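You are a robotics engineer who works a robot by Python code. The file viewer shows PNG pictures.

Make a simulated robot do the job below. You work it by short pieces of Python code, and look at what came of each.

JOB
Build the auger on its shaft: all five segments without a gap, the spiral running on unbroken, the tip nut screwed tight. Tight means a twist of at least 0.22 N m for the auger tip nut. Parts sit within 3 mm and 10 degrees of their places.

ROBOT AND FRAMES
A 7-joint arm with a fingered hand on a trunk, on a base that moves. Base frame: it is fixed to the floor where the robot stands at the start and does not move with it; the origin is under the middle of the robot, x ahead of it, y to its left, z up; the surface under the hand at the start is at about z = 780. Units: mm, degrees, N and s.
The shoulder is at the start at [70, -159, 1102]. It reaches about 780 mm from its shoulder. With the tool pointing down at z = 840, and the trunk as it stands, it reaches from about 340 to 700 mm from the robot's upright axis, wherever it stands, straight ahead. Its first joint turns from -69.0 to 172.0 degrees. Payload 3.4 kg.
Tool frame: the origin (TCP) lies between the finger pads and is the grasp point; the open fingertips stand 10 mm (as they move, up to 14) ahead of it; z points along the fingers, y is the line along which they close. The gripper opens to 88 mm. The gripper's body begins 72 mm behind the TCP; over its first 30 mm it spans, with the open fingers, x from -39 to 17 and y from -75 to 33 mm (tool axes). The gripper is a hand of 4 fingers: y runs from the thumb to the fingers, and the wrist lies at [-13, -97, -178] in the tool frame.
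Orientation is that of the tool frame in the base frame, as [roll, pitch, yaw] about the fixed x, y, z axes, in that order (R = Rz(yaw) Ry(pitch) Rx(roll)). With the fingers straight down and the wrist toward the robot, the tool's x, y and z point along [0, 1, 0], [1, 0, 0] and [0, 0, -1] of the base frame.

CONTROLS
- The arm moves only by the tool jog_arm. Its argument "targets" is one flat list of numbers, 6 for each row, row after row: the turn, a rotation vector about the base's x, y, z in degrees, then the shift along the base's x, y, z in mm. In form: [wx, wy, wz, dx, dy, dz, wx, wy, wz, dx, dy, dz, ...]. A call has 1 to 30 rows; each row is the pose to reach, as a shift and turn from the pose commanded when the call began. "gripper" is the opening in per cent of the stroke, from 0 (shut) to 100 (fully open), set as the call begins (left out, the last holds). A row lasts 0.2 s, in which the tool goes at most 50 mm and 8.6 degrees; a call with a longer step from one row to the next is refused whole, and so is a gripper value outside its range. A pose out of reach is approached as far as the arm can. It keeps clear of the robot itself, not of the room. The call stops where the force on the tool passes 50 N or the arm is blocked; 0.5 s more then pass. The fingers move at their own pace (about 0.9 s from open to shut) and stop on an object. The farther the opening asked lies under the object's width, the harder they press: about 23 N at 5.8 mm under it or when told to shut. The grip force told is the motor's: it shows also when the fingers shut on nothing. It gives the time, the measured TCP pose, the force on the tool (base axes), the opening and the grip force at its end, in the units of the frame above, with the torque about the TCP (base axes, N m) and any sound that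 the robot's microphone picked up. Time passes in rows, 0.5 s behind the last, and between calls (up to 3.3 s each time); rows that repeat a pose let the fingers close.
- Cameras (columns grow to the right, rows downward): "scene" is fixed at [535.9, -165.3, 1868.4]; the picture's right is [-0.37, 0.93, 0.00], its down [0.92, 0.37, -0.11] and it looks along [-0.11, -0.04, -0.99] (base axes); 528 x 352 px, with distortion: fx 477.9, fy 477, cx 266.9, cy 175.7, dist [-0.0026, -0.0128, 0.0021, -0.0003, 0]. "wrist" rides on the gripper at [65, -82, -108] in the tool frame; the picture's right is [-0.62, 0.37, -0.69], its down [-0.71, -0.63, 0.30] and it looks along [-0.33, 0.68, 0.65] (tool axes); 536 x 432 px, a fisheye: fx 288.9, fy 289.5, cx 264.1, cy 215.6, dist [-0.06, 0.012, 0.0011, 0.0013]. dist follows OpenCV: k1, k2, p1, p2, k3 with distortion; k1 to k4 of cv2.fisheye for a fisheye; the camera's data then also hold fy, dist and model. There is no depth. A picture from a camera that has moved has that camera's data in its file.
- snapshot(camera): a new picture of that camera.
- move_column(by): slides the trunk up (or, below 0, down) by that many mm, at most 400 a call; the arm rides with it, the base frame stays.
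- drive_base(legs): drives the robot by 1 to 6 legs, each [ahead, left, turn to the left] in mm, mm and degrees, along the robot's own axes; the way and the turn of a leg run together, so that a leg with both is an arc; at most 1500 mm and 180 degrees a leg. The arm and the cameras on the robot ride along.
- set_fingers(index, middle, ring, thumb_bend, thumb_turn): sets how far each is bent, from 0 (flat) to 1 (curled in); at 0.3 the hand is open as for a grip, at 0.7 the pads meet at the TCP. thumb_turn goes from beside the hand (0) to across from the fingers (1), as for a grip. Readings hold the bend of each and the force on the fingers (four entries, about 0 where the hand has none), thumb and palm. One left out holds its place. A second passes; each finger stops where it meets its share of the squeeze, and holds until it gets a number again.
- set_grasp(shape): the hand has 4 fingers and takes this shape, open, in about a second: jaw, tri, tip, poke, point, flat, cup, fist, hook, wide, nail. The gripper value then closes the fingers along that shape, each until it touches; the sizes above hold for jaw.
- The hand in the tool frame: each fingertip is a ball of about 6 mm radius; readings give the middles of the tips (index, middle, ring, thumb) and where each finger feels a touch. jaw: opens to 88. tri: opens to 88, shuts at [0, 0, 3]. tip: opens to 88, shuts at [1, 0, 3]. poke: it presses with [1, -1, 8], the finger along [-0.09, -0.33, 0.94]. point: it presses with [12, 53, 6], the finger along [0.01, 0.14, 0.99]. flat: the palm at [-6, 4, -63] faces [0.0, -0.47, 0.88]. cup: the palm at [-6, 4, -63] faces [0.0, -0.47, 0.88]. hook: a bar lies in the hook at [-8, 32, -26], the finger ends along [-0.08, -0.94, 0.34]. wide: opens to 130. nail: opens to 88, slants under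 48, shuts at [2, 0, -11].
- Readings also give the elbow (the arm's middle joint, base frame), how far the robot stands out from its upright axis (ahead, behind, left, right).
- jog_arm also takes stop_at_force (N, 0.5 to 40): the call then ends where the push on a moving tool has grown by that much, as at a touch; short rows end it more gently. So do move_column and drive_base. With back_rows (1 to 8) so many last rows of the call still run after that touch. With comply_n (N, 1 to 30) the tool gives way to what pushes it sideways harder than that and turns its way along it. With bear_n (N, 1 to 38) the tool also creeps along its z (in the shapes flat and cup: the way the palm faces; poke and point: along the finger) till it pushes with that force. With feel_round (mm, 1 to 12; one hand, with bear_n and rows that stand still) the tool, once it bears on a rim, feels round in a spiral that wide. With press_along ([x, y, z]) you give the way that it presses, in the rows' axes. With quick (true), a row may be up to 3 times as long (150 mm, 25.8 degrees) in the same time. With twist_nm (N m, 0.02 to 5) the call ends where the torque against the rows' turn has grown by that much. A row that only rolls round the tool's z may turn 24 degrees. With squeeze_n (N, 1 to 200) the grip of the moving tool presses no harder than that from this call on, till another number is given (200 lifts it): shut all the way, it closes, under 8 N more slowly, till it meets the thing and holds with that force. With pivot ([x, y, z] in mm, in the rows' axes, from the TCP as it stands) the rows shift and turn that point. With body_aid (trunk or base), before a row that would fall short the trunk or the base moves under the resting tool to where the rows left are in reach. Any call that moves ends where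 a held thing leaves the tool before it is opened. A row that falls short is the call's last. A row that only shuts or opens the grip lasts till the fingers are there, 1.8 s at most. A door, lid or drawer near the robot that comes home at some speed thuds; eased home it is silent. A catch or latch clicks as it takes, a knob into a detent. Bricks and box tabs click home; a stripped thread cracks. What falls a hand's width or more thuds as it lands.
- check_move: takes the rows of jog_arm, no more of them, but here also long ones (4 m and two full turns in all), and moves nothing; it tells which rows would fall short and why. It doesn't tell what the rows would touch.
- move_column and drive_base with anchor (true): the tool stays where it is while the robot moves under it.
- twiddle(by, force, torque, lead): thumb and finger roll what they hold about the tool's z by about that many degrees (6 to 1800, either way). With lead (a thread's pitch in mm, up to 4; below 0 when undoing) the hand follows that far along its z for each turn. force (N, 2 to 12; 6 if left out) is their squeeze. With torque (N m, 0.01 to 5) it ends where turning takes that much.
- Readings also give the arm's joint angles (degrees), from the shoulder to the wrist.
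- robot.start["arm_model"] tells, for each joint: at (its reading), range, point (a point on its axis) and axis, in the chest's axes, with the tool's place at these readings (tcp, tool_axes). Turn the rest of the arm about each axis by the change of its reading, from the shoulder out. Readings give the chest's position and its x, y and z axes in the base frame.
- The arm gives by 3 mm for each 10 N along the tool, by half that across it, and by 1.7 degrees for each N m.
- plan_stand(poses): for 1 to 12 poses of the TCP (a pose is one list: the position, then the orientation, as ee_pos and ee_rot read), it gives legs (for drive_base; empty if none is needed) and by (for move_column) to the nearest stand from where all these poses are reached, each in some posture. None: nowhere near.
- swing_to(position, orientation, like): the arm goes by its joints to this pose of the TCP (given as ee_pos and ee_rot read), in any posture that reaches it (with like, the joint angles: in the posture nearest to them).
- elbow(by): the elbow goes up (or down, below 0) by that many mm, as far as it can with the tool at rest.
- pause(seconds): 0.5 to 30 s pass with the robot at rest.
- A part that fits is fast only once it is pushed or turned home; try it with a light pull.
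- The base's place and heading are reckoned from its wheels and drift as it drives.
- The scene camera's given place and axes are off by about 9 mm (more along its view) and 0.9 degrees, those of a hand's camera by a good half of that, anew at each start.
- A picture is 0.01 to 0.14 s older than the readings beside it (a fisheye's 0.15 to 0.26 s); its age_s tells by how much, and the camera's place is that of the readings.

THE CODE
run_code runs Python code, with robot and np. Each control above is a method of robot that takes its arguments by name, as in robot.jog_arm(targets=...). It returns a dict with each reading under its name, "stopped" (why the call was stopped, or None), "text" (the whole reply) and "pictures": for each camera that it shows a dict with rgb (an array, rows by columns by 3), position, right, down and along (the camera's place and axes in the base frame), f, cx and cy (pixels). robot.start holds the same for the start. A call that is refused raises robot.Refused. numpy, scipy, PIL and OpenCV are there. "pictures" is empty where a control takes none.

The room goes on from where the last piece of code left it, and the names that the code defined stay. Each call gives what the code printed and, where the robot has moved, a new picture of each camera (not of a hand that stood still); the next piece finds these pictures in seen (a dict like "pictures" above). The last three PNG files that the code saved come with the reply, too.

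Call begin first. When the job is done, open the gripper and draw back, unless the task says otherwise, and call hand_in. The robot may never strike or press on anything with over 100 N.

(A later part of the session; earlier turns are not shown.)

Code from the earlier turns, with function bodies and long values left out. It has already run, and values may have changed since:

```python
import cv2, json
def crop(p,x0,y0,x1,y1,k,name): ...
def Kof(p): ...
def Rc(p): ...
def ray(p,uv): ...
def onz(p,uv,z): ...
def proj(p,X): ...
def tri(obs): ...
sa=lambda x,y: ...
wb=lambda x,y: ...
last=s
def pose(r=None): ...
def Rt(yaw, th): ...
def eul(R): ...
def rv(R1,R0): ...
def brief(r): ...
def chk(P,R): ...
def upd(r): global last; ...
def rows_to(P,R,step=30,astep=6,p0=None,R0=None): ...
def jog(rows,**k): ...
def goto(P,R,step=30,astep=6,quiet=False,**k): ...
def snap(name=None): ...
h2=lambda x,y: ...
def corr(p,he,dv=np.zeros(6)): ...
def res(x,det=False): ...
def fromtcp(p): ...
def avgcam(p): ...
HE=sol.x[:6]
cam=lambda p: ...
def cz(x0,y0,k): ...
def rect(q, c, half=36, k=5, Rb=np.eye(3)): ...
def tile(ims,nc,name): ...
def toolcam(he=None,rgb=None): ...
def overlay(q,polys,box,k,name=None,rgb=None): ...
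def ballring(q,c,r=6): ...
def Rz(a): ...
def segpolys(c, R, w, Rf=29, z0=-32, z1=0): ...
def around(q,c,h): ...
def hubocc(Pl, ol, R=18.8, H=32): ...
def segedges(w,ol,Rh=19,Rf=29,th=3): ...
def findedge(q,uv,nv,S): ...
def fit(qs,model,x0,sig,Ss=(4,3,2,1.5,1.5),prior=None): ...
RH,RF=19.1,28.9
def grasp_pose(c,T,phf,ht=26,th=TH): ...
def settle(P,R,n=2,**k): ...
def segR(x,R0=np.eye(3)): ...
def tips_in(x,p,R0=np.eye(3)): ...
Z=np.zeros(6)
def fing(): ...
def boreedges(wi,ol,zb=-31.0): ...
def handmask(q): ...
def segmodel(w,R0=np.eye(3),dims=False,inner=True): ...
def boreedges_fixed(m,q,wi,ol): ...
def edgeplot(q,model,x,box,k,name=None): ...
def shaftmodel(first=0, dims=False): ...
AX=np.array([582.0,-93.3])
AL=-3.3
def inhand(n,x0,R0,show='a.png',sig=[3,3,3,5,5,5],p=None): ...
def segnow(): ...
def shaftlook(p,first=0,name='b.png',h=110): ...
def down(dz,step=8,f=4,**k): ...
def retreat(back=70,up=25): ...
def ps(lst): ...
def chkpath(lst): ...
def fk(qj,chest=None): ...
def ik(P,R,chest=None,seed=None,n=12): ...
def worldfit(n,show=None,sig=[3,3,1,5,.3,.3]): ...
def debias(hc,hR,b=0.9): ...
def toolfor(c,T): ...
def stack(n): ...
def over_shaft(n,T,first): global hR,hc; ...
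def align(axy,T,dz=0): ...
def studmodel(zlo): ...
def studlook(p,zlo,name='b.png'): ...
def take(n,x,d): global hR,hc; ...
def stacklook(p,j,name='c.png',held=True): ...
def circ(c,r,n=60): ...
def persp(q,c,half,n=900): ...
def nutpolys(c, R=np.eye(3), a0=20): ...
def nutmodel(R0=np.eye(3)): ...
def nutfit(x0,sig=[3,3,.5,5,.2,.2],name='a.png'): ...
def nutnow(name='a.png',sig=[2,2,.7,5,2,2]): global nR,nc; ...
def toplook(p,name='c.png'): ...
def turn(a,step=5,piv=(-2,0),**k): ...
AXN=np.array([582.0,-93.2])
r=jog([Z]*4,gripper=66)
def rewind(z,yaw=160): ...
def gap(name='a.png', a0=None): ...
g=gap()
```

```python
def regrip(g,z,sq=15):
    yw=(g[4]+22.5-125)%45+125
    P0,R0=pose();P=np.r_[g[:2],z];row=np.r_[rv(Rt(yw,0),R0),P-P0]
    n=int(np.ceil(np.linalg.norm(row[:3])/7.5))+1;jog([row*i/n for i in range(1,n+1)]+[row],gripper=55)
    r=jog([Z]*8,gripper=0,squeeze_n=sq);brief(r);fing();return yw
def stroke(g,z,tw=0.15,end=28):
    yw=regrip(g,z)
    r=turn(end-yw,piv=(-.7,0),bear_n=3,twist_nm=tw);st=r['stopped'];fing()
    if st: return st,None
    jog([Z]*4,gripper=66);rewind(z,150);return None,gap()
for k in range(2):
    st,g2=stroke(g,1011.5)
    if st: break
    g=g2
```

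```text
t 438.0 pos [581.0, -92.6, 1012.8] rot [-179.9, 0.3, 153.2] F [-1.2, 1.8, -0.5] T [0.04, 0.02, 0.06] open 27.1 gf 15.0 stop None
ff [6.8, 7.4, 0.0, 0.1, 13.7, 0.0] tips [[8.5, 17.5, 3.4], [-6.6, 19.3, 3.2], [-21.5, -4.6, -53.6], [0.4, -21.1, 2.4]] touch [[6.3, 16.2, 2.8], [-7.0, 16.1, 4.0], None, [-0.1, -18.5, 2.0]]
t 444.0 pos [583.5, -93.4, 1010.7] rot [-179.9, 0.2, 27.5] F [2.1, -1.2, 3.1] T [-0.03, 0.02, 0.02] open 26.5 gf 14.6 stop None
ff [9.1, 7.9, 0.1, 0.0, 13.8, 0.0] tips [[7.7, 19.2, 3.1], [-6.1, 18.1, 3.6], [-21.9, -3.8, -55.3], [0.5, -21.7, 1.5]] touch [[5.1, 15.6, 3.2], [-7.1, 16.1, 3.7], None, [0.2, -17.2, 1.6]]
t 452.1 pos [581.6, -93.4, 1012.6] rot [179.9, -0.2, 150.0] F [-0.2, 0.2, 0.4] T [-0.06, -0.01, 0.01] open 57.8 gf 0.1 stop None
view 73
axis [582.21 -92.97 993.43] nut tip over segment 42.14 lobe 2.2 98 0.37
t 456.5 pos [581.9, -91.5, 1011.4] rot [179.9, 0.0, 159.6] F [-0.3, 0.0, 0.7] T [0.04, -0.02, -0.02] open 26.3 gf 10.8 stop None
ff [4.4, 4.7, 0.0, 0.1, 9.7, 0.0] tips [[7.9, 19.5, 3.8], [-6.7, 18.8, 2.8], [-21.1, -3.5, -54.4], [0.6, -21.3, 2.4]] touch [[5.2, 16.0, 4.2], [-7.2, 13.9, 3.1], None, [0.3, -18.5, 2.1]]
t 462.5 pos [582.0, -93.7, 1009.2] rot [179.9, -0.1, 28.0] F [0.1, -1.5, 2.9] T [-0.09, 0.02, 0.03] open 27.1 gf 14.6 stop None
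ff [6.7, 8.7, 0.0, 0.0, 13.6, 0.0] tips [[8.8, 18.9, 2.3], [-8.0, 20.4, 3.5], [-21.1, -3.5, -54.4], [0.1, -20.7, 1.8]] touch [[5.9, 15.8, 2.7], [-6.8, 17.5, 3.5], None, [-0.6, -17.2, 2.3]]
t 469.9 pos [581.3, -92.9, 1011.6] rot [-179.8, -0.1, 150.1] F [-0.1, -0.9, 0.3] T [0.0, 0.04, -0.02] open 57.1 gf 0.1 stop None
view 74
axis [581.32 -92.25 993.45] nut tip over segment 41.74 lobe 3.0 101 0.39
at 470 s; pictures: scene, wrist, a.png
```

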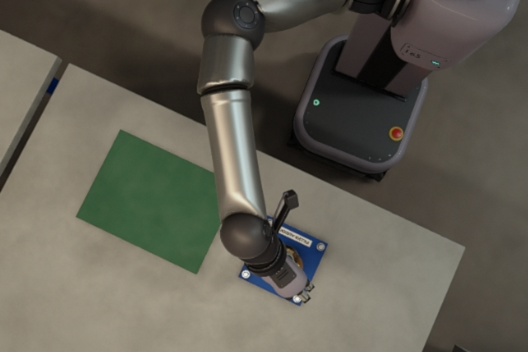

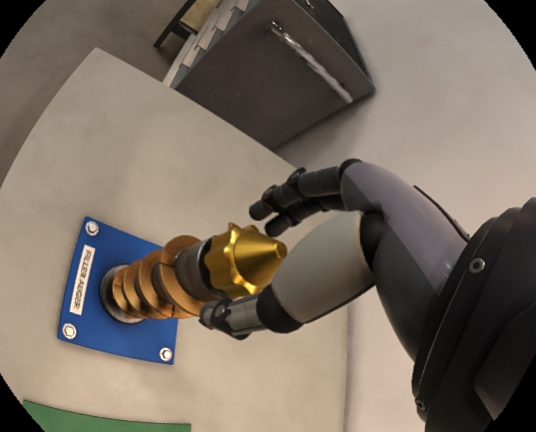

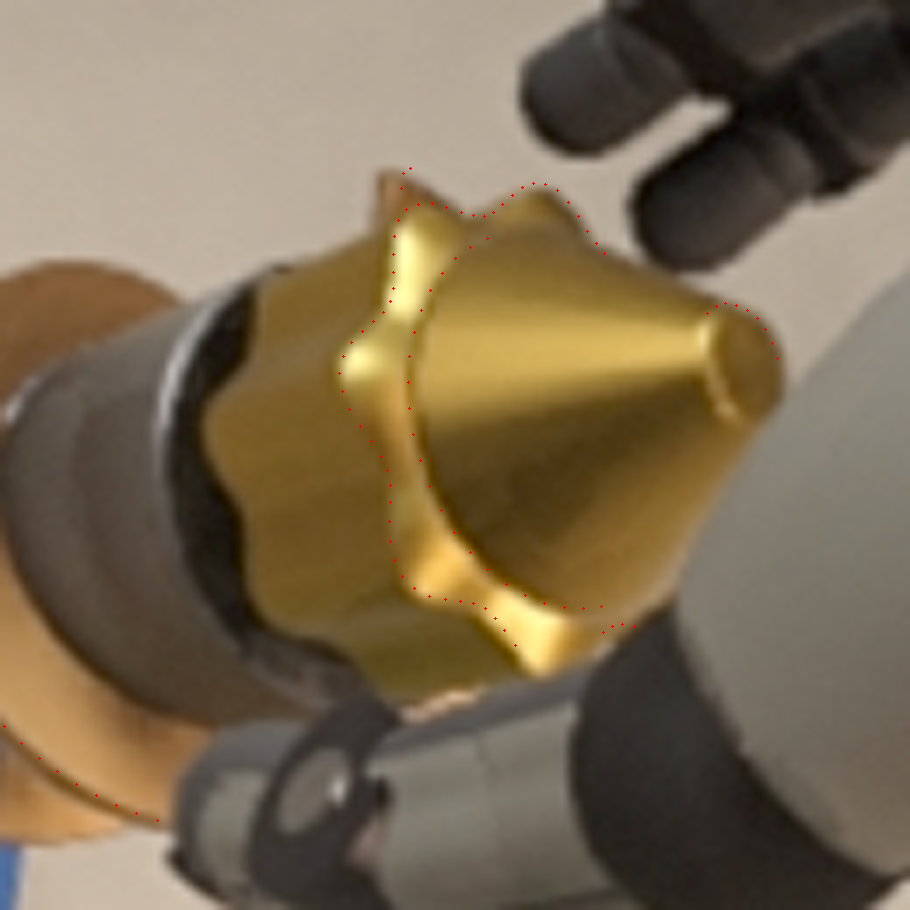

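```python
for k in range(4):
    st,g2=stroke(g,1010.5)
    if st: break
    g=g2
upd(robot.pause(seconds=.5));print(last['text'])
```

```text
t 474.1 pos [581.6, -92.8, 1012.0] rot [179.8, 0.0, 160.1] F [0.1, -0.6, -0.5] T [-0.02, 0.0, -0.04] open 27.3 gf 15.0 stop None
ff [7.1, 7.0, 0.0, 0.1, 14.2, 0.1] tips [[7.1, 19.2, 3.8], [-6.8, 19.9, 3.1], [-20.6, -4.6, -55.1], [-0.2, -20.9, 2.0]] touch [[7.0, 15.5, 2.8], [-7.4, 15.1, 3.3], None, [0.1, -18.8, 1.2]]
t 480.0 pos [580.7, -94.1, 1010.3] rot [179.9, -0.1, 36.6] F [-2.5, -1.2, 2.4] T [-0.01, 0.01, 0.0] open 27.4 gf 14.6 stop stopped in row 27: the arm was blocked (upper arm on the robot's body); the commanded pose is now the measured one
ff [7.9, 6.6, 0.0, 0.1, 15.3, 0.0] tips [[8.3, 18.1, 3.1], [-7.6, 19.0, 3.1], [-21.0, -3.7, -55.0], [0.8, -19.8, 2.4]] touch [[7.3, 14.7, 2.4], [-6.0, 15.8, 2.6], None, [0.8, -17.0, 2.1]]
time: 480.5
ee_pos: [580.8, -94.1, 1010.4]
ee_rot: [179.9, -0.1, 36.6]
contact_force: [-2.2, 0.0, 0.7]
mean force: [-2.48, -0.5, 1.42]
ft_torque: [0.03, -0.03, 0.05]
opening: 27.5
gripper_force: 15.4
shape: tri
bend: [0.58, 0.59, 1.0, 0.56, 1.0]
finger forces: [7.8, 6.7, 0.0, 0.1, 15.0, 0.1]
fingertips: [[7.5, 19.0, 2.5], [-7.6, 19.0, 3.1], [-21.0, -3.7, -55.0], [-0.2, -21.0, 1.7]]
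touch: [[7.9, 15.9, 2.9], [-6.8, 16.1, 3.3], -, [0.8, -16.5, 1.6]]
joint angles: [145.9, -18.8, 4.0, 80.4, -27.4, -52.2, 84.1]
elbow: [242.2, -65.5, 1292.4]
the upper arm leant on something, up to 22 N
trunk travel left (down, up): [-712.0, 128.0]
robot x, y, heading: [-1.0, 1.0, 0.1]
stands out: [619.0, 225.0, 227.0, 226.0]
chest position: [1.4, -0.9, 1088.8]
chest axes: [[1.0, 0.0001, 0.0], [-0.0001, 1.0, 0.0005], [0.0, -0.0005, 1.0]]
stops so far: 1
at 481 s; pictures: scene, wrist
```

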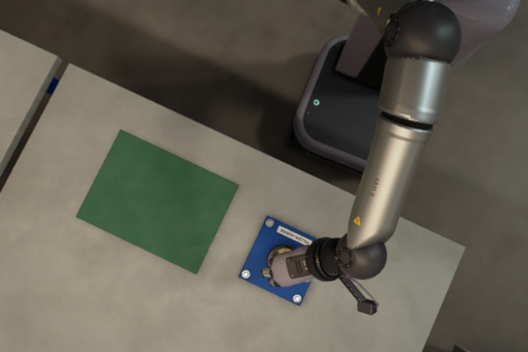

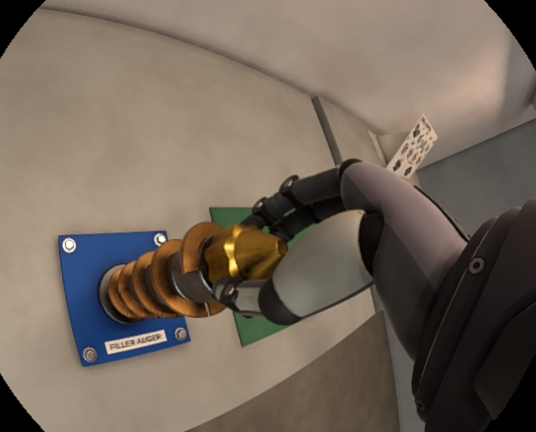

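```python
r=jog([[0,0,a,0,0,0] for a in(2,4,7,12,18,25,32,39,46,53)],gripper=66);print(r['text'])
```

```text
time: 483.2
ee_pos: [581.7, -94.7, 1010.6]
ee_rot: [179.9, 0.2, 89.6]
contact_force: [-0.6, -0.2, -0.8]
ft_torque: [0.01, 0.03, -0.02]
opening: 57.4
gripper_force: 0.0
shape: tri
bend: [0.44, 0.44, 0.95, 0.44, 0.99]
finger forces: [0.0, 0.0, 0.0, 0.0, 0.0, 0.0]
fingertips: [[7.9, 34.8, 3.2], [-6.7, 34.7, 2.9], [-20.9, -6.9, -46.0], [-0.3, -36.2, 3.2]]
joint angles: [149.0, 10.3, 19.2, 94.7, -51.8, -28.4, 46.3]
elbow: [236.7, -200.5, 1311.6]
joints allow a turn about the tool's z of: [60.0, -110.0]
the upper arm leant on something, up to 16 N
trunk travel left (down, up): [-712.0, 128.0]
robot x, y, heading: [-1.0, 1.0, 0.1]
stands out: [642.0, 225.0, 226.0, 263.0]
chest position: [0.6, -0.0, 1088.8]
chest axes: [[1.0, 0.0, -0.0007], [0.0, 1.0, 0.0007], [0.0007, -0.0007, 1.0]]
stops so far: 1
at 483 s; pictures: scene, wrist
```

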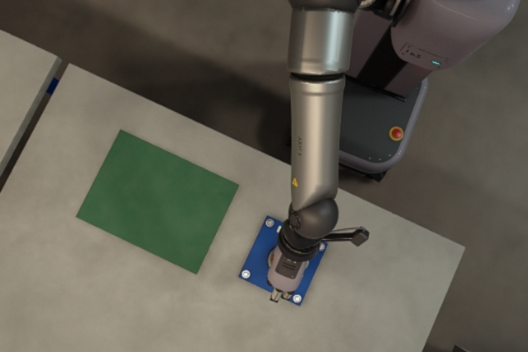

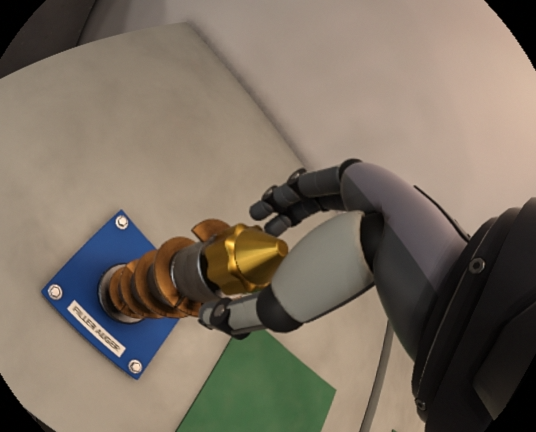

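```python
r=jog([[0,0,0,0,0,d] for d in(10,25,40)]);print('leant' in r['text'])
r=upd(robot.elbow(by=-150));brief(r);print(r['joint angles'],r['elbow'],'leant' in r['text'])
r=goto([*AXN,1050],Rt(145,0),astep=7);print(r['joint angles'],r['elbow'])
r=goto([*AXN,1011],Rt(145,0),step=10);settle([*AXN,1011],Rt(145,0),n=1);print(last['joint angles'],last['elbow'])
g=gap()
```

```text
False
t 486.3 pos [581.8, -93.6, 1050.4] rot [179.9, 0.0, 89.6] F [-0.3, -0.2, -0.4] T [-0.03, -0.03, -0.01] open 57.4 gf 0.0 stop None
[109.5, 39.9, 88.6, 91.5, -104.3, -78.1, 53.6] [291.5, -315.5, 1170.6] False
t 488.5 pos [581.2, -93.9, 1049.2] rot [179.9, -0.3, 145.1] F [-0.3, -0.8, 0.3] T [-0.01, -0.03, 0.0] open 57.4 gf 0.0 stop None
[100.1, 40.8, 100.1, 75.8, -74.6, -72.8, -18.7] [293.9, -318.3, 1136.9]
t 489.8 pos [583.5, -91.9, 1011.9] rot [180.0, -0.2, 145.0] F [-0.4, 0.6, 0.1] T [-0.03, -0.01, 0.01] open 57.4 gf 0.0 stop None
t 490.7 pos [582.9, -94.3, 1009.9] rot [-179.8, 0.2, 145.0] F [-0.8, 0.6, 0.1] T [0.0, 0.02, 0.0] open 57.4 gf 0.1 stop None
[96.2, 42.8, 98.9, 79.5, -76.8, -68.6, -18.5] [292.4, -328.9, 1119.4]
view 75
axis [583.27 -92.39 993.17] nut tip over segment 41.43 lobe 17.7 101 0.31
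at 491 s; pictures: scene, wrist, a.png
```

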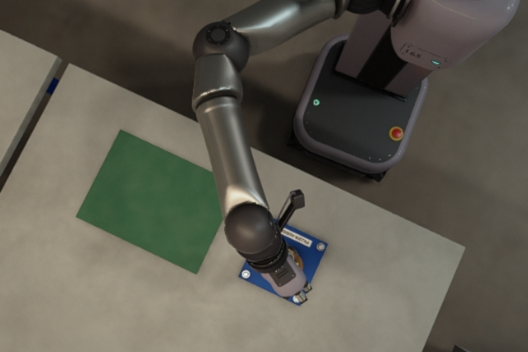

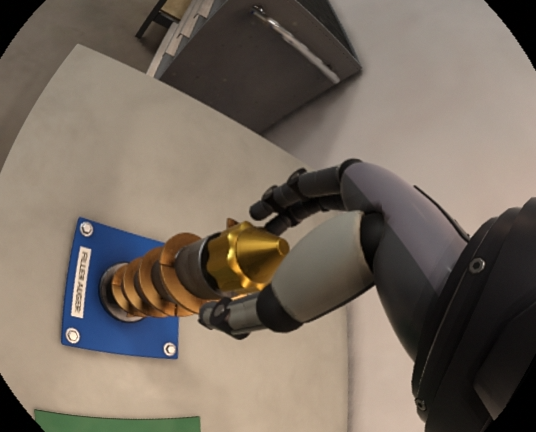

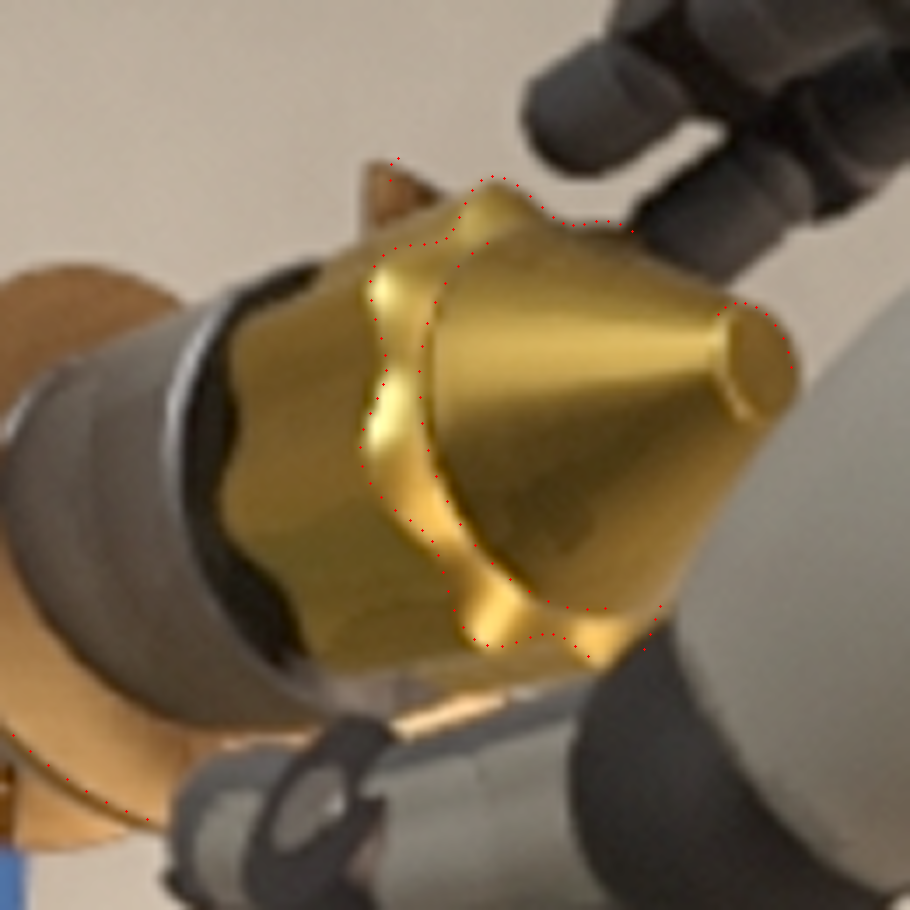

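```python
def turn2(a,step=4,dz=0,**k):
    n=int(np.ceil(abs(a)/step));r=jog([[0,0,a*i/n,0,0,dz*i/n] for i in range(1,n+1)],**k);brief(r)
    print('  j',r['joint angles'],'elbow',r['elbow'],[l for l in r['text'].split('\n') if 'leant' in l or 'sound' in l or 'hear' in l]);return r
def stroke2(g,z,tw=0.15):
    assert last['joint angles'][1]>25 and last['elbow'][2]<1200,'elbow'
    yw=regrip(g,z)
    r=turn2(-min(90,yw-62),dz=-.3,twist_nm=tw);fing()
    if r['stopped']: return r['stopped'],None
    jog([Z]*4,gripper=66);rewind(z,145)
    if last['elbow'][2]>1160: upd(robot.elbow(by=float(1130-last['elbow'][2])))
    return None,gap()
for k in range(2):
    st,g2=stroke2(g,1010)
    if st: break
    g=g2
```

```text
t 494.9 pos [582.2, -93.0, 1009.6] rot [179.9, 0.1, 130.1] F [-0.3, -0.3, -0.3] T [-0.02, -0.02, 0.05] open 28.0 gf 15.1 stop None
ff [7.1, 6.6, 0.0, 0.0, 14.4, 0.1] tips [[7.7, 19.1, 3.0], [-7.9, 18.5, 3.4], [-21.1, -5.7, -54.0], [0.3, -22.3, 1.6]] touch [[7.3, 16.1, 3.2], [-7.2, 16.7, 2.5], None, [0.4, -18.2, 2.6]]
t 499.1 pos [584.1, -94.1, 1009.7] rot [179.6, 0.3, 61.7] F [1.6, -1.0, 0.2] T [-0.01, -0.01, 0.07] open 28.3 gf 15.4 stop None
  j [108.5, 32.8, 83.3, 90.6, -111.8, -90.1, 84.2] elbow [308.0, -284.7, 1163.4] []
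ff [7.7, 7.8, 0.0, 0.0, 13.6, 0.0] tips [[5.8, 19.0, 2.9], [-6.3, 20.0, 3.1], [-20.9, -2.6, -54.7], [0.9, -20.5, 1.4]] touch [[6.5, 16.7, 2.5], [-6.8, 15.9, 3.0], None, [-0.2, -17.2, 2.1]]
t 504.8 pos [582.5, -93.4, 1010.1] rot [-179.9, -0.1, 144.9] F [0.1, -0.4, -0.3] T [0.01, 0.02, -0.01] open 57.9 gf 0.0 stop None
view 76
axis [582.32 -93.32 992.18] nut tip over segment 42.39 lobe 0.1 81 0.31
t 509.3 pos [581.4, -93.1, 1010.1] rot [-179.9, -0.2, 157.3] F [0.2, 0.0, -0.1] T [-0.01, 0.02, 0.02] open 27.1 gf 15.2 stop None
ff [6.9, 6.6, 0.1, 0.0, 13.9, 0.0] tips [[8.2, 18.4, 2.9], [-6.6, 19.6, 2.5], [-20.5, -4.6, -55.2], [-0.3, -21.2, 1.7]] touch [[6.1, 15.8, 2.7], [-7.2, 15.1, 3.0], None, [-0.6, -17.6, 1.6]]
t 514.5 pos [581.8, -93.6, 1008.9] rot [-179.9, -0.3, 67.3] F [1.5, -2.1, 0.2] T [-0.01, -0.02, 0.05] open 27.7 gf 15.1 stop None
  j [105.7, 35.3, 85.7, 92.8, -113.4, -87.3, 79.8] elbow [303.6, -294.6, 1160.2] []
ff [7.4, 8.0, 0.1, 0.0, 12.6, 0.0] tips [[8.2, 18.4, 2.9], [-6.6, 19.6, 2.5], [-20.5, -4.6, -55.2], [-0.1, -20.7, 1.9]] touch [[5.7, 16.1, 2.4], [-6.9, 16.1, 3.8], None, [-0.5, -17.6, 2.2]]
t 520.8 pos [582.1, -93.1, 1008.9] rot [180.0, 0.2, 144.9] F [0.0, -0.4, -0.5] T [0.0, 0.04, 0.01] open 56.3 gf 0.0 stop None
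view 77
axis [581.95 -93.22 993.09] nut tip over segment 41.16 lobe 38.7 90 0.34
at 521 s; pictures: scene, wrist, a.png
```

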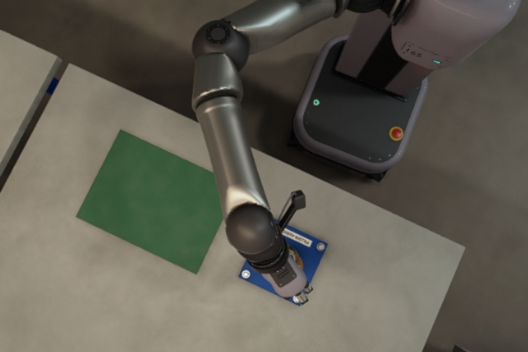

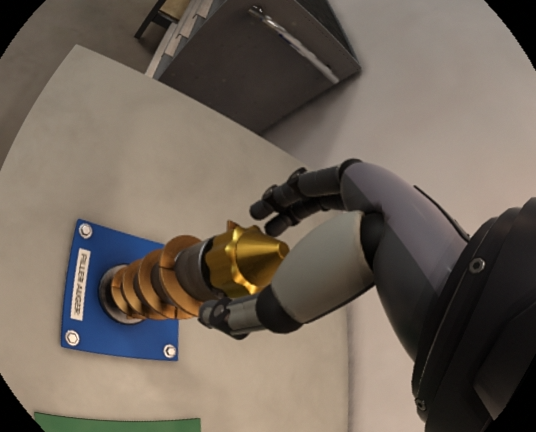

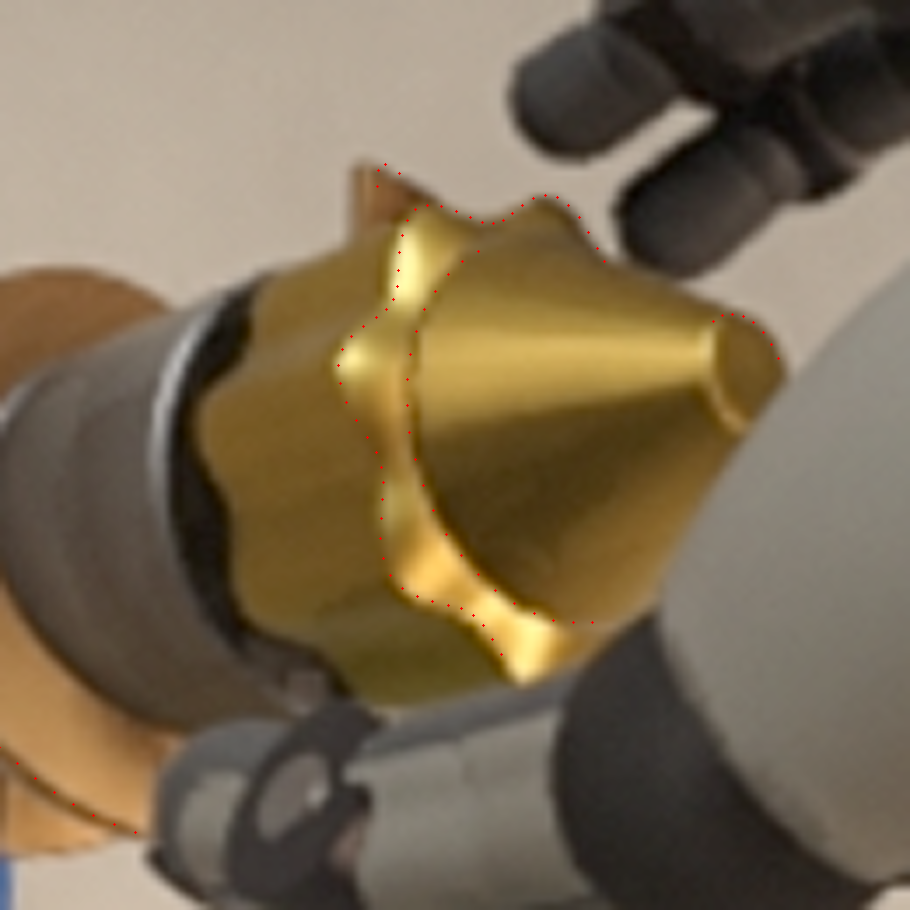

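```python
for k in range(5):
    st,g2=stroke2(g,1009.5)
    if st: break
    g=g2
upd(robot.pause(seconds=.5));brief(last)
```

```text
t 525.2 pos [582.6, -92.9, 1009.9] rot [-180.0, 0.1, 151.3] F [-1.1, 1.6, -0.6] T [0.0, 0.0, 0.05] open 27.5 gf 10.4 stop None
ff [4.7, 5.0, 0.1, 0.0, 9.0, 0.0] tips [[7.3, 18.9, 2.8], [-7.5, 19.4, 3.7], [-21.2, -4.7, -54.3], [-0.3, -21.4, 3.4]] touch [[5.4, 16.3, 2.7], [-8.1, 16.0, 3.0], None, [0.3, -17.4, 3.7]]
t 530.5 pos [583.3, -92.8, 1010.2] rot [179.9, -0.1, 62.2] F [2.4, -0.5, 0.7] T [-0.02, -0.05, 0.04] open 27.2 gf 15.4 stop None
  j [107.1, 33.4, 83.9, 91.2, -112.7, -89.5, 84.4] elbow [311.5, -290.8, 1165.0] []
ff [7.6, 8.4, 0.1, 0.0, 13.6, 0.1] tips [[7.3, 18.9, 2.8], [-6.3, 20.3, 3.2], [-21.2, -4.7, -54.3], [-1.2, -20.6, 2.2]] touch [[6.3, 15.9, 2.7], [-6.6, 16.3, 3.1], None, [0.0, -17.2, 1.9]]
t 536.6 pos [583.0, -93.0, 1009.2] rot [-179.9, 0.1, 144.8] F [-0.1, -0.1, 0.7] T [0.01, 0.01, 0.0] open 57.3 gf 0.1 stop None
view 78
axis [583.02 -92.51 992.64] nut tip over segment 41.40 lobe 39.8 100 0.37
t 541.2 pos [583.0, -91.2, 1007.8] rot [-179.9, -0.3, 152.6] F [0.6, -0.8, -0.4] T [-0.02, 0.03, 0.04] open 26.5 gf 15.1 stop None
ff [7.5, 7.2, 0.0, 0.0, 14.8, 0.0] tips [[7.0, 18.6, 3.1], [-6.8, 18.3, 3.0], [-21.4, -3.8, -55.0], [0.3, -21.8, 3.3]] touch [[7.0, 15.7, 2.7], [-6.9, 15.5, 2.9], None, [0.0, -19.1, 3.8]]
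t 546.6 pos [582.7, -95.1, 1008.1] rot [-179.9, -0.1, 62.5] F [1.8, -3.8, 1.3] T [-0.04, -0.08, 0.03] open 26.4 gf 14.8 stop None
  j [108.9, 33.3, 81.6, 91.1, -111.1, -88.1, 84.5] elbow [307.9, -287.4, 1167.7] []
ff [8.7, 8.9, 0.0, 0.0, 14.1, 0.1] tips [[7.0, 18.6, 3.1], [-6.8, 18.3, 3.0], [-21.0, -3.6, -56.1], [0.1, -21.7, 2.0]] touch [[7.4, 15.6, 2.8], [-6.4, 15.9, 3.0], None, [0.1, -17.7, 2.0]]
t 553.1 pos [583.2, -92.4, 1007.5] rot [-180.0, 0.3, 145.1] F [0.9, 1.2, 0.2] T [-0.03, -0.04, 0.03] open 58.5 gf 0.0 stop None
view 79
axis [582.03 -92.31 992.77] nut tip over segment 40.26 lobe 41.8 99 0.4
t 557.4 pos [582.3, -92.0, 1010.6] rot [180.0, -0.5, 154.0] F [-1.0, 1.1, 0.3] T [0.0, 0.02, 0.03] open 26.9 gf 15.5 stop None
ff [7.6, 6.4, 0.0, 0.1, 13.9, 0.1] tips [[6.8, 18.8, 4.0], [-8.7, 19.3, 2.6], [-20.6, -5.0, -53.6], [-0.1, -22.2, 1.9]] touch [[5.9, 15.6, 4.9], [-8.1, 16.2, 2.4], None, [0.1, -18.3, 1.6]]
t 562.5 pos [583.0, -92.8, 1010.5] rot [-179.9, -0.8, 64.3] F [2.7, -1.7, 0.6] T [-0.05, -0.06, 0.0] open 26.5 gf 14.8 stop None
  j [110.4, 33.8, 80.1, 91.6, -109.7, -85.8, 83.4] elbow [303.9, -291.0, 1176.8] []
ff [8.0, 7.8, 0.0, 0.0, 13.4, 0.1] tips [[6.8, 18.8, 4.0], [-8.7, 19.3, 2.6], [-21.1, -3.9, -55.3], [-0.6, -20.8, 1.8]] touch [[6.0, 16.1, 4.1], [-7.9, 16.3, 3.3], None, [-1.3, -18.4, 2.7]]
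t 568.6 pos [582.6, -94.0, 1010.6] rot [-179.9, -0.1, 145.1] F [0.1, 0.3, -0.4] T [0.0, 0.04, 0.03] open 56.4 gf 0.0 stop None
view 80
axis [582.56 -92.45 993.57] nut tip over segment 40.46 lobe 41.2 108 0.43
t 572.7 pos [580.7, -93.0, 1009.5] rot [179.7, -0.1, 153.5] F [-0.5, 0.4, 0.5] T [0.0, -0.01, 0.03] open 27.2 gf 14.6 stop None
ff [6.9, 7.2, 0.0, 0.1, 14.8, 0.1] tips [[6.6, 18.4, 3.0], [-7.1, 18.7, 3.0], [-21.5, -4.0, -53.7], [0.3, -21.3, 1.8]] touch [[6.3, 15.5, 2.0], [-7.2, 16.7, 2.6], None, [0.0, -17.5, 1.6]]
t 577.9 pos [582.2, -93.2, 1008.8] rot [179.9, 0.2, 63.6] F [2.0, -0.5, 1.6] T [0.0, -0.05, 0.03] open 28.1 gf 15.7 stop None
  j [112.2, 32.9, 77.4, 91.3, -108.6, -85.4, 84.4] elbow [303.6, -289.7, 1177.6] []
ff [7.3, 8.5, 0.1, 0.0, 13.3, 0.1] tips [[7.3, 20.2, 3.2], [-6.6, 19.5, 2.4], [-20.9, -3.5, -54.8], [-0.5, -20.8, 2.6]] touch [[5.7, 16.2, 3.5], [-7.0, 17.0, 3.0], None, [-0.8, -16.9, 2.1]]
t 584.4 pos [581.6, -93.1, 1010.5] rot [-179.7, -0.2, 145.3] F [-0.2, 0.6, -0.7] T [0.0, 0.0, 0.03] open 57.2 gf 0.0 stop None
view 81
axis [582.78 -93.02 992.88] nut tip over segment 40.38 lobe 42.4 99 0.39
t 588.3 pos [583.4, -91.2, 1008.4] rot [179.5, -0.1, 154.5] F [0.6, 0.3, -0.7] T [0.01, 0.01, 0.0] open 26.1 gf 15.2 stop None
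ff [8.1, 7.2, 0.0, 0.0, 14.3, 0.1] tips [[7.4, 17.8, 4.3], [-6.5, 17.0, 3.2], [-20.9, -4.0, -52.6], [0.3, -22.9, 1.6]] touch [[7.0, 14.1, 4.1], [-6.8, 14.7, 3.5], None, [0.4, -19.0, 1.9]]
t 593.5 pos [583.4, -94.6, 1007.1] rot [179.9, 0.1, 64.3] F [-0.2, -4.7, -0.1] T [-0.06, -0.02, 0.02] open 26.8 gf 15.0 stop None
  j [112.3, 33.1, 76.9, 91.6, -108.5, -84.5, 83.9] elbow [300.9, -288.6, 1183.1] []
ff [8.1, 8.0, 0.0, 0.0, 13.9, 0.1] tips [[7.3, 18.2, 2.9], [-8.4, 18.4, 3.1], [-21.0, -3.5, -55.0], [-1.9, -21.8, 2.0]] touch [[7.0, 15.5, 2.9], [-6.0, 15.2, 3.0], None, [-0.8, -18.3, 2.0]]
t 600.3 pos [582.2, -93.7, 1010.0] rot [-180.0, 0.4, 144.9] F [-0.5, 0.1, -0.1] T [-0.02, -0.01, 0.04] open 57.7 gf 0.1 stop None
view 82
axis [582.25 -92.82 992.68] nut tip over segment 39.70 lobe 4.5 103 0.36
t 601.3 pos [582.3, -93.6, 1010.2] rot [-180.0, 0.4, 144.9] F [-0.4, -0.1, -0.2] T [-0.02, 0.02, 0.0] open 57.7 gf 0.1 stop None
at 601 s; pictures: scene, wrist, a.png
```

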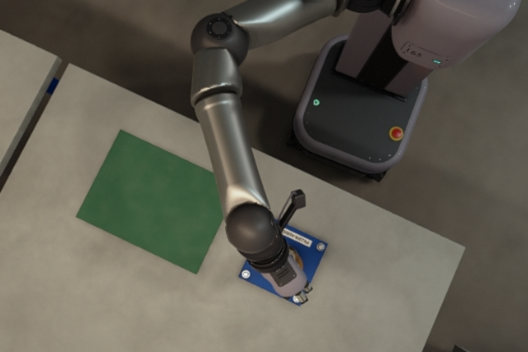

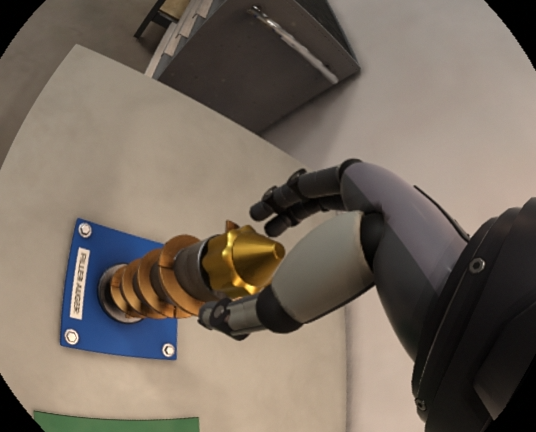

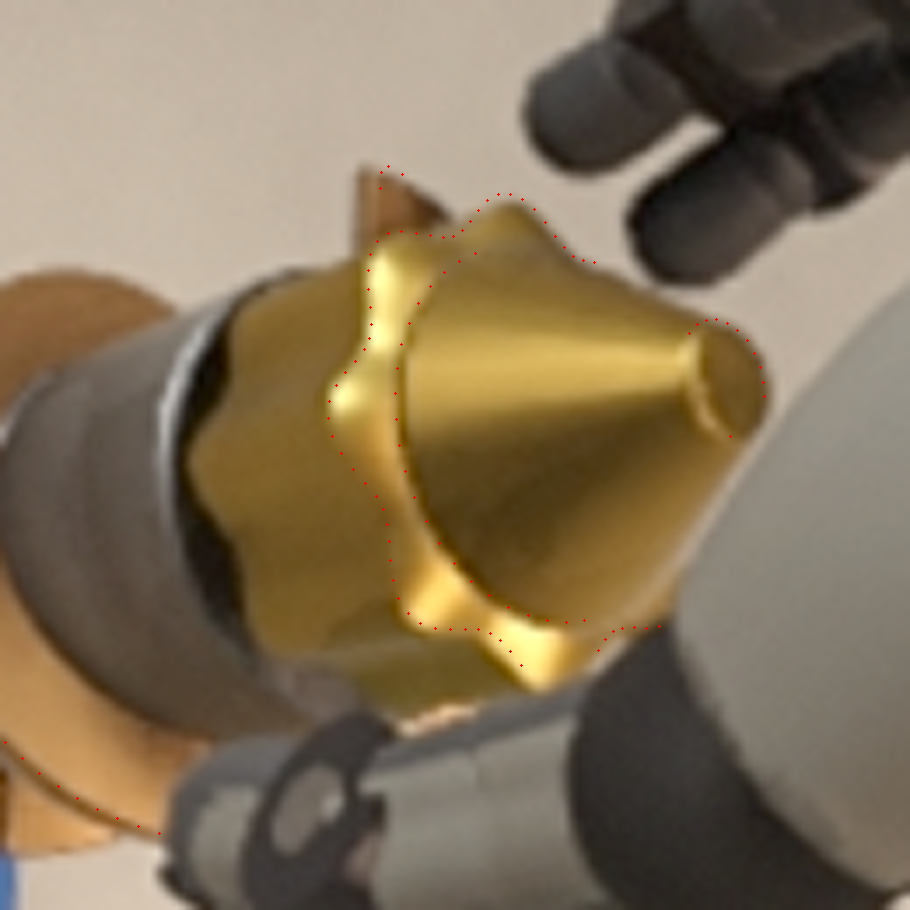

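```python
for k in range(4):
    st,g2=stroke2(g,1009.5)
    if st: break
    g=g2
upd(robot.pause(seconds=.5));print(last['text'])
```

```text
t 605.4 pos [581.7, -93.5, 1009.5] rot [-180.0, 0.0, 162.1] F [0.4, 2.2, 0.0] T [0.04, -0.01, -0.01] open 27.6 gf 10.5 stop None
ff [5.5, 6.1, 0.1, 0.1, 9.6, 0.0] tips [[6.3, 19.1, 2.9], [-7.8, 19.2, 4.0], [-20.9, -3.8, -55.2], [0.3, -22.3, 2.0]] touch [[6.3, 16.1, 2.8], [-7.4, 14.9, 3.7], None, [0.2, -18.1, 2.4]]
t 610.6 pos [582.4, -93.4, 1009.1] rot [-179.8, -0.2, 71.9] F [2.5, -0.2, 1.0] T [0.0, -0.06, 0.05] open 26.6 gf 15.0 stop None
  j [114.1, 35.5, 75.3, 93.3, -106.4, -78.7, 77.1] elbow [294.0, -299.9, 1186.6] []
ff [7.9, 8.7, 0.0, 0.0, 13.7, 0.1] tips [[7.1, 20.2, 2.7], [-6.3, 19.7, 3.7], [-20.9, -3.8, -55.2], [0.4, -20.2, 2.5]] touch [[6.9, 16.2, 3.2], [-7.2, 16.2, 4.1], None, [-0.8, -17.3, 1.7]]
t 616.3 pos [582.9, -93.3, 1007.9] rot [-179.9, 0.3, 145.1] F [0.9, -0.3, 0.4] T [-0.01, -0.02, 0.0] open 57.7 gf 0.2 stop None
view 83
axis [582.54 -92.88 992.76] nut tip over segment 39.04 lobe 4.3 99 0.36
t 621.0 pos [581.7, -92.9, 1010.6] rot [180.0, 0.0, 161.9] F [0.0, 1.2, -0.2] T [0.01, 0.02, 0.01] open 26.7 gf 10.3 stop None
ff [5.0, 5.1, 0.0, 0.0, 9.5, 0.0] tips [[8.5, 18.6, 3.9], [-7.0, 19.6, 2.6], [-21.3, -4.4, -54.9], [0.0, -22.3, 2.9]] touch [[6.3, 15.4, 4.4], [-7.2, 15.4, 3.3], None, [-0.3, -17.9, 3.1]]
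t 626.3 pos [582.4, -93.5, 1009.2] rot [-179.9, -0.2, 71.8] F [2.3, -1.4, 0.5] T [-0.05, -0.04, 0.02] open 26.9 gf 14.8 stop None
  j [114.7, 35.3, 74.3, 93.3, -106.0, -78.3, 77.5] elbow [295.6, -297.6, 1187.8] []
ff [6.7, 6.7, 0.0, 0.1, 11.0, 0.1] tips [[7.9, 21.2, 3.8], [-7.1, 20.0, 3.0], [-21.3, -4.4, -54.9], [1.3, -20.6, 2.0]] touch [[6.4, 16.6, 3.9], [-6.9, 15.8, 2.6], None, [-0.1, -16.5, 1.8]]
t 631.9 pos [581.5, -93.0, 1008.6] rot [179.8, 0.2, 145.1] F [-0.2, 0.3, 0.5] T [-0.01, -0.03, 0.03] open 56.9 gf 0.0 stop None
view 84
axis [581.47 -92.36 992.73] nut tip over segment 38.97 lobe 2.4 105 0.41
t 636.8 pos [581.8, -93.7, 1009.6] rot [-179.8, 0.1, 159.8] F [0.4, 0.4, 0.6] T [0.0, 0.02, 0.0] open 27.6 gf 15.3 stop None
ff [7.4, 7.1, 0.0, 0.0, 13.8, 0.0] tips [[8.0, 20.2, 2.8], [-7.4, 20.1, 2.4], [-20.7, -3.5, -54.4], [-0.7, -20.8, 1.6]] touch [[7.6, 16.4, 3.1], [-5.6, 15.8, 3.0], None, [0.2, -16.6, 1.5]]
t 642.0 pos [581.5, -95.7, 1009.5] rot [-179.8, -0.3, 69.8] F [-0.6, -3.9, 0.0] T [-0.02, -0.02, 0.02] open 26.1 gf 15.4 stop None
  j [115.6, 34.4, 73.0, 92.8, -105.3, -78.8, 79.5] elbow [293.1, -297.2, 1194.3] []
ff [7.6, 8.7, 0.1, 0.1, 13.3, 0.0] tips [[6.7, 19.5, 2.7], [-7.9, 19.4, 3.4], [-21.2, -2.4, -55.0], [-0.7, -20.8, 1.6]] touch [[6.9, 15.6, 2.2], [-6.0, 16.2, 2.6], None, [0.5, -17.2, 1.5]]
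t 649.0 pos [580.4, -93.2, 1008.8] rot [180.0, 0.1, 145.2] F [0.2, 0.0, 1.0] T [-0.03, 0.01, -0.03] open 57.3 gf 0.0 stop None
view 85
axis [580.91 -92.47 991.68] nut tip over segment 42.91 lobe 29.7 62 0.31
t 652.8 pos [583.4, -92.6, 1010.8] rot [180.0, 0.0, 141.9] F [1.5, -1.2, 1.2] T [0.01, 0.03, 0.0] open 26.9 gf 10.5 stop None
ff [5.7, 5.2, 0.0, 0.1, 9.9, 0.0] tips [[7.2, 17.8, 2.7], [-7.8, 18.2, 3.5], [-20.4, -6.1, -53.5], [-0.3, -22.7, 2.3]] touch [[6.1, 15.2, 2.4], [-6.8, 15.4, 3.2], None, [0.1, -18.7, 2.4]]
t 657.8 pos [582.7, -93.4, 1010.6] rot [-179.8, -0.2, 61.9] F [4.2, 0.9, 0.5] T [-0.06, -0.07, 0.13] open 25.8 gf 14.7 stop None
  j [117.6, 31.2, 70.4, 90.8, -103.7, -81.9, 87.0] elbow [296.4, -278.5, 1201.4] []
ff [8.3, 9.3, 0.1, 0.0, 12.1, 0.0] tips [[6.8, 17.7, 2.9], [-7.6, 18.9, 2.8], [-22.4, -3.8, -55.3], [-0.2, -20.7, 2.2]] touch [[6.0, 14.8, 2.9], [-6.7, 16.3, 2.3], None, [-0.6, -17.9, 1.7]]
t 664.6 pos [580.5, -92.4, 1010.0] rot [-180.0, -0.1, 145.0] F [0.0, 0.1, -0.4] T [-0.01, 0.0, 0.01] open 58.1 gf 0.0 stop None
view 86
axis [582.67 -91.69 993.01] nut tip over segment 38.34 lobe 25.7 98 0.29
time: 665.6
ee_pos: [580.4, -92.6, 1010.1]
ee_rot: [-180.0, -0.1, 145.0]
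contact_force: [-0.4, 0.0, -0.3]
mean force: [-0.1, 0.05, -0.01]
ft_torque: [0.01, 0.01, -0.01]
opening: 58.1
gripper_force: 0.0
shape: tri
bend: [0.44, 0.44, 0.95, 0.44, 1.0]
finger forces: [0.1, 0.1, 0.0, 0.1, 0.0, 0.0]
fingertips: [[8.2, 34.5, 3.3], [-8.8, 35.2, 2.8], [-20.9, -5.2, -47.7], [-1.1, -36.0, 3.6]]
joint angles: [105.5, 43.1, 84.3, 79.9, -67.5, -61.9, -20.5]
elbow: [286.4, -327.3, 1147.2]
trunk travel left (down, up): [-715.0, 125.0]
robot x, y, heading: [-1.0, 1.0, 0.1]
stands out: [628.0, 225.0, 226.0, 397.0]
chest position: [0.8, -1.2, 1090.7]
chest axes: [[1.0, 0.0, -0.0009], [0.0, 1.0, 0.0012], [0.0009, -0.0012, 1.0]]
stops so far: 1
at 666 s; pictures: scene, wrist, a.png
```

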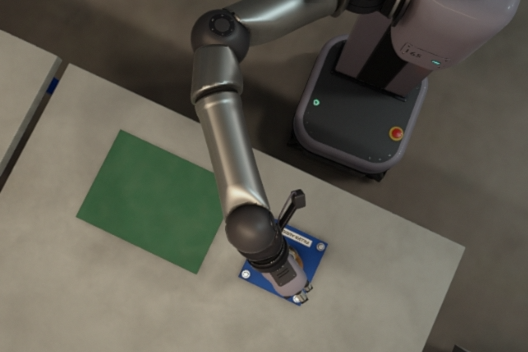

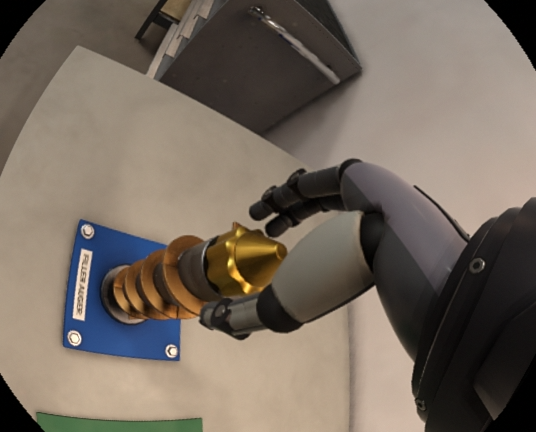

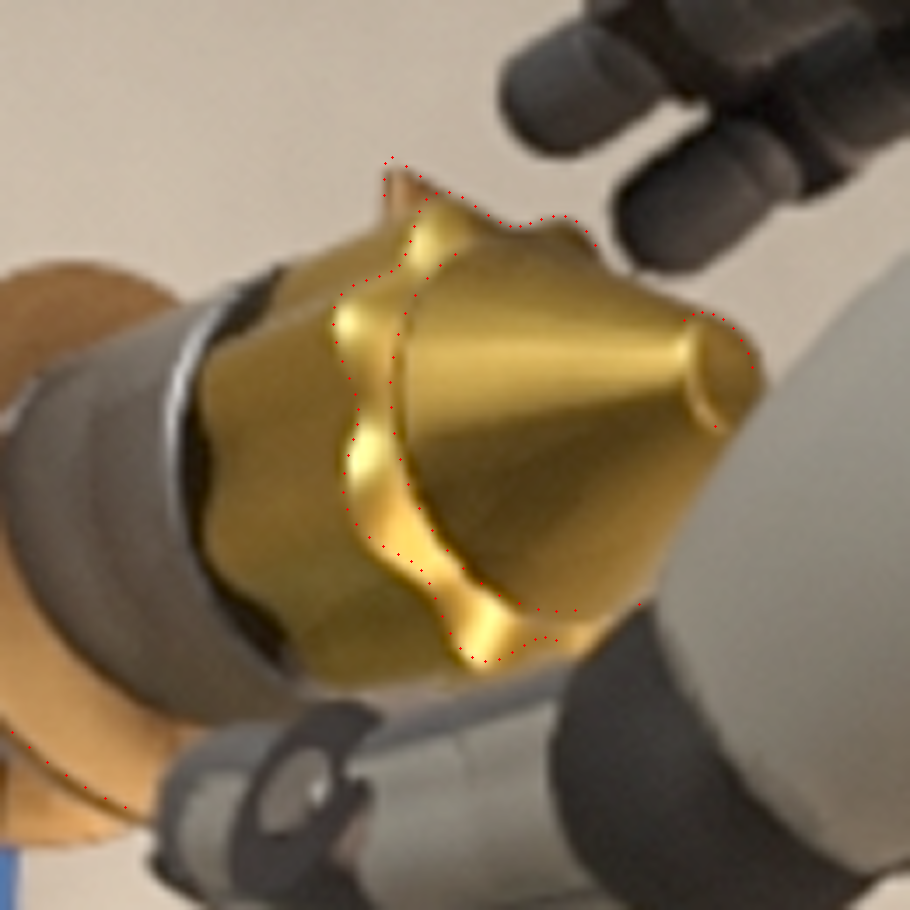

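```python
def tq(n=5):
    T=[];F=[]
    for i in range(n): upd(robot.pause(seconds=.5));T.append(last['ft_torque']);F.append(last['mean force'])
    print('torque',np.mean(T,0),np.array(T)[:,2],'force',np.mean(F,0),'yaw',last['ee_rot'][2]);return np.mean(T,0)[2]
t0=tq()
yw=regrip(g,1008.5,sq=23);tq(3)
r=turn2(-30,step=1.5,twist_nm=0.3);fing();tq()
```

```text
torque [0.01 0.   0.  ] [-0.01  0.01  0.02  0.   -0.02] force [-0.08  0.13 -0.01] yaw 145.0
t 671.8 pos [581.8, -91.4, 1007.4] rot [179.7, 0.0, 138.3] F [-0.5, -0.2, 0.2] T [0.03, -0.01, -0.03] open 22.4 gf 22.7 stop None
ff [10.8, 11.0, 0.1, 0.0, 22.7, 0.0] tips [[8.0, 17.4, 3.3], [-6.9, 18.2, 2.9], [-21.0, -5.3, -54.8], [-0.3, -22.6, 2.8]] touch [[6.5, 14.7, 4.7], [-6.6, 15.2, 3.6], None, [-0.1, -18.8, 3.8]]
torque [-0.01 -0.02 -0.  ] [-0.04  0.02  0.01] force [-0.43 -0.53  0.08] yaw 138.4
t 678.0 pos [584.5, -94.3, 1006.8] rot [180.0, 0.0, 108.3] F [0.3, -3.1, 0.3] T [-0.01, 0.02, 0.16] open 21.3 gf 23.1 stop None
  j [114.2, 43.2, 74.2, 93.0, -92.8, -58.6, 34.7] elbow [277.2, -329.7, 1178.1] []
ff [11.4, 10.6, 0.0, 0.0, 23.1, 0.0] tips [[8.0, 18.4, 2.8], [-6.9, 18.2, 2.9], [-21.4, -2.9, -54.7], [0.0, -22.5, 2.6]] touch [[7.4, 15.0, 2.8], [-4.2, 14.6, 3.1], None, [0.9, -19.1, 3.2]]
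torque [0.   0.01 0.14] [0.19 0.2  0.08 0.13 0.12] force [ 0.96 -5.16  0.26] yaw 108.3
at 681 s; pictures: scene, wrist
```

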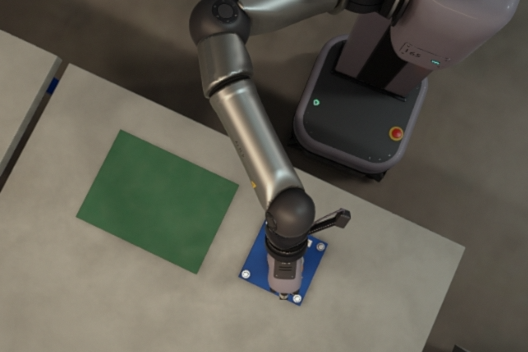

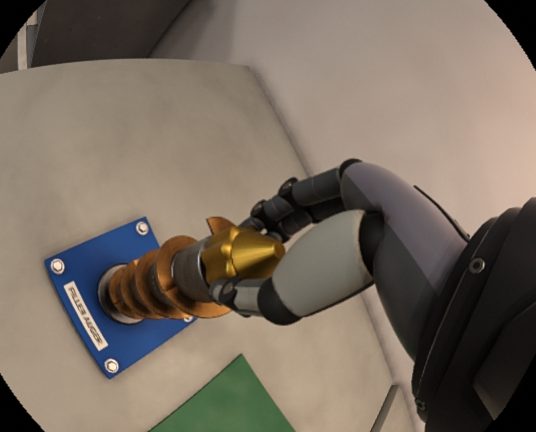

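```python
pa=snap()
r=turn2(-25,step=1.5,twist_nm=0.2);fing();tq()
pb=snap();tile([overlay(toolcam(rgb=a['rgb']),[],(185,200,305,320),6) for a in(pa,pb)],2,'a.png')
```

```text
view 87
t 686.1 pos [582.3, -96.8, 1007.7] rot [-180.0, 0.2, 83.5] F [-1.0, -7.4, 0.8] T [-0.02, -0.01, 0.26] open 21.9 gf 23.3 stop None
  j [117.7, 37.7, 70.1, 94.7, -102.3, -69.0, 66.2] elbow [285.7, -309.3, 1194.6] []
ff [13.1, 10.4, 0.0, 0.0, 23.2, 0.0] tips [[8.2, 18.4, 2.8], [-9.2, 17.3, 2.8], [-21.4, -2.9, -54.7], [0.6, -20.5, 2.3]] touch [[7.4, 15.4, 2.5], [-7.2, 14.2, 4.6], None, [1.0, -17.9, 2.2]]
torque [-0.02 -0.01  0.25] [0.3  0.25 0.23 0.28 0.2 ] force [-0.91 -7.16  0.05] yaw 83.2
view 88
at 689 s; pictures: scene, wrist, a.png
```

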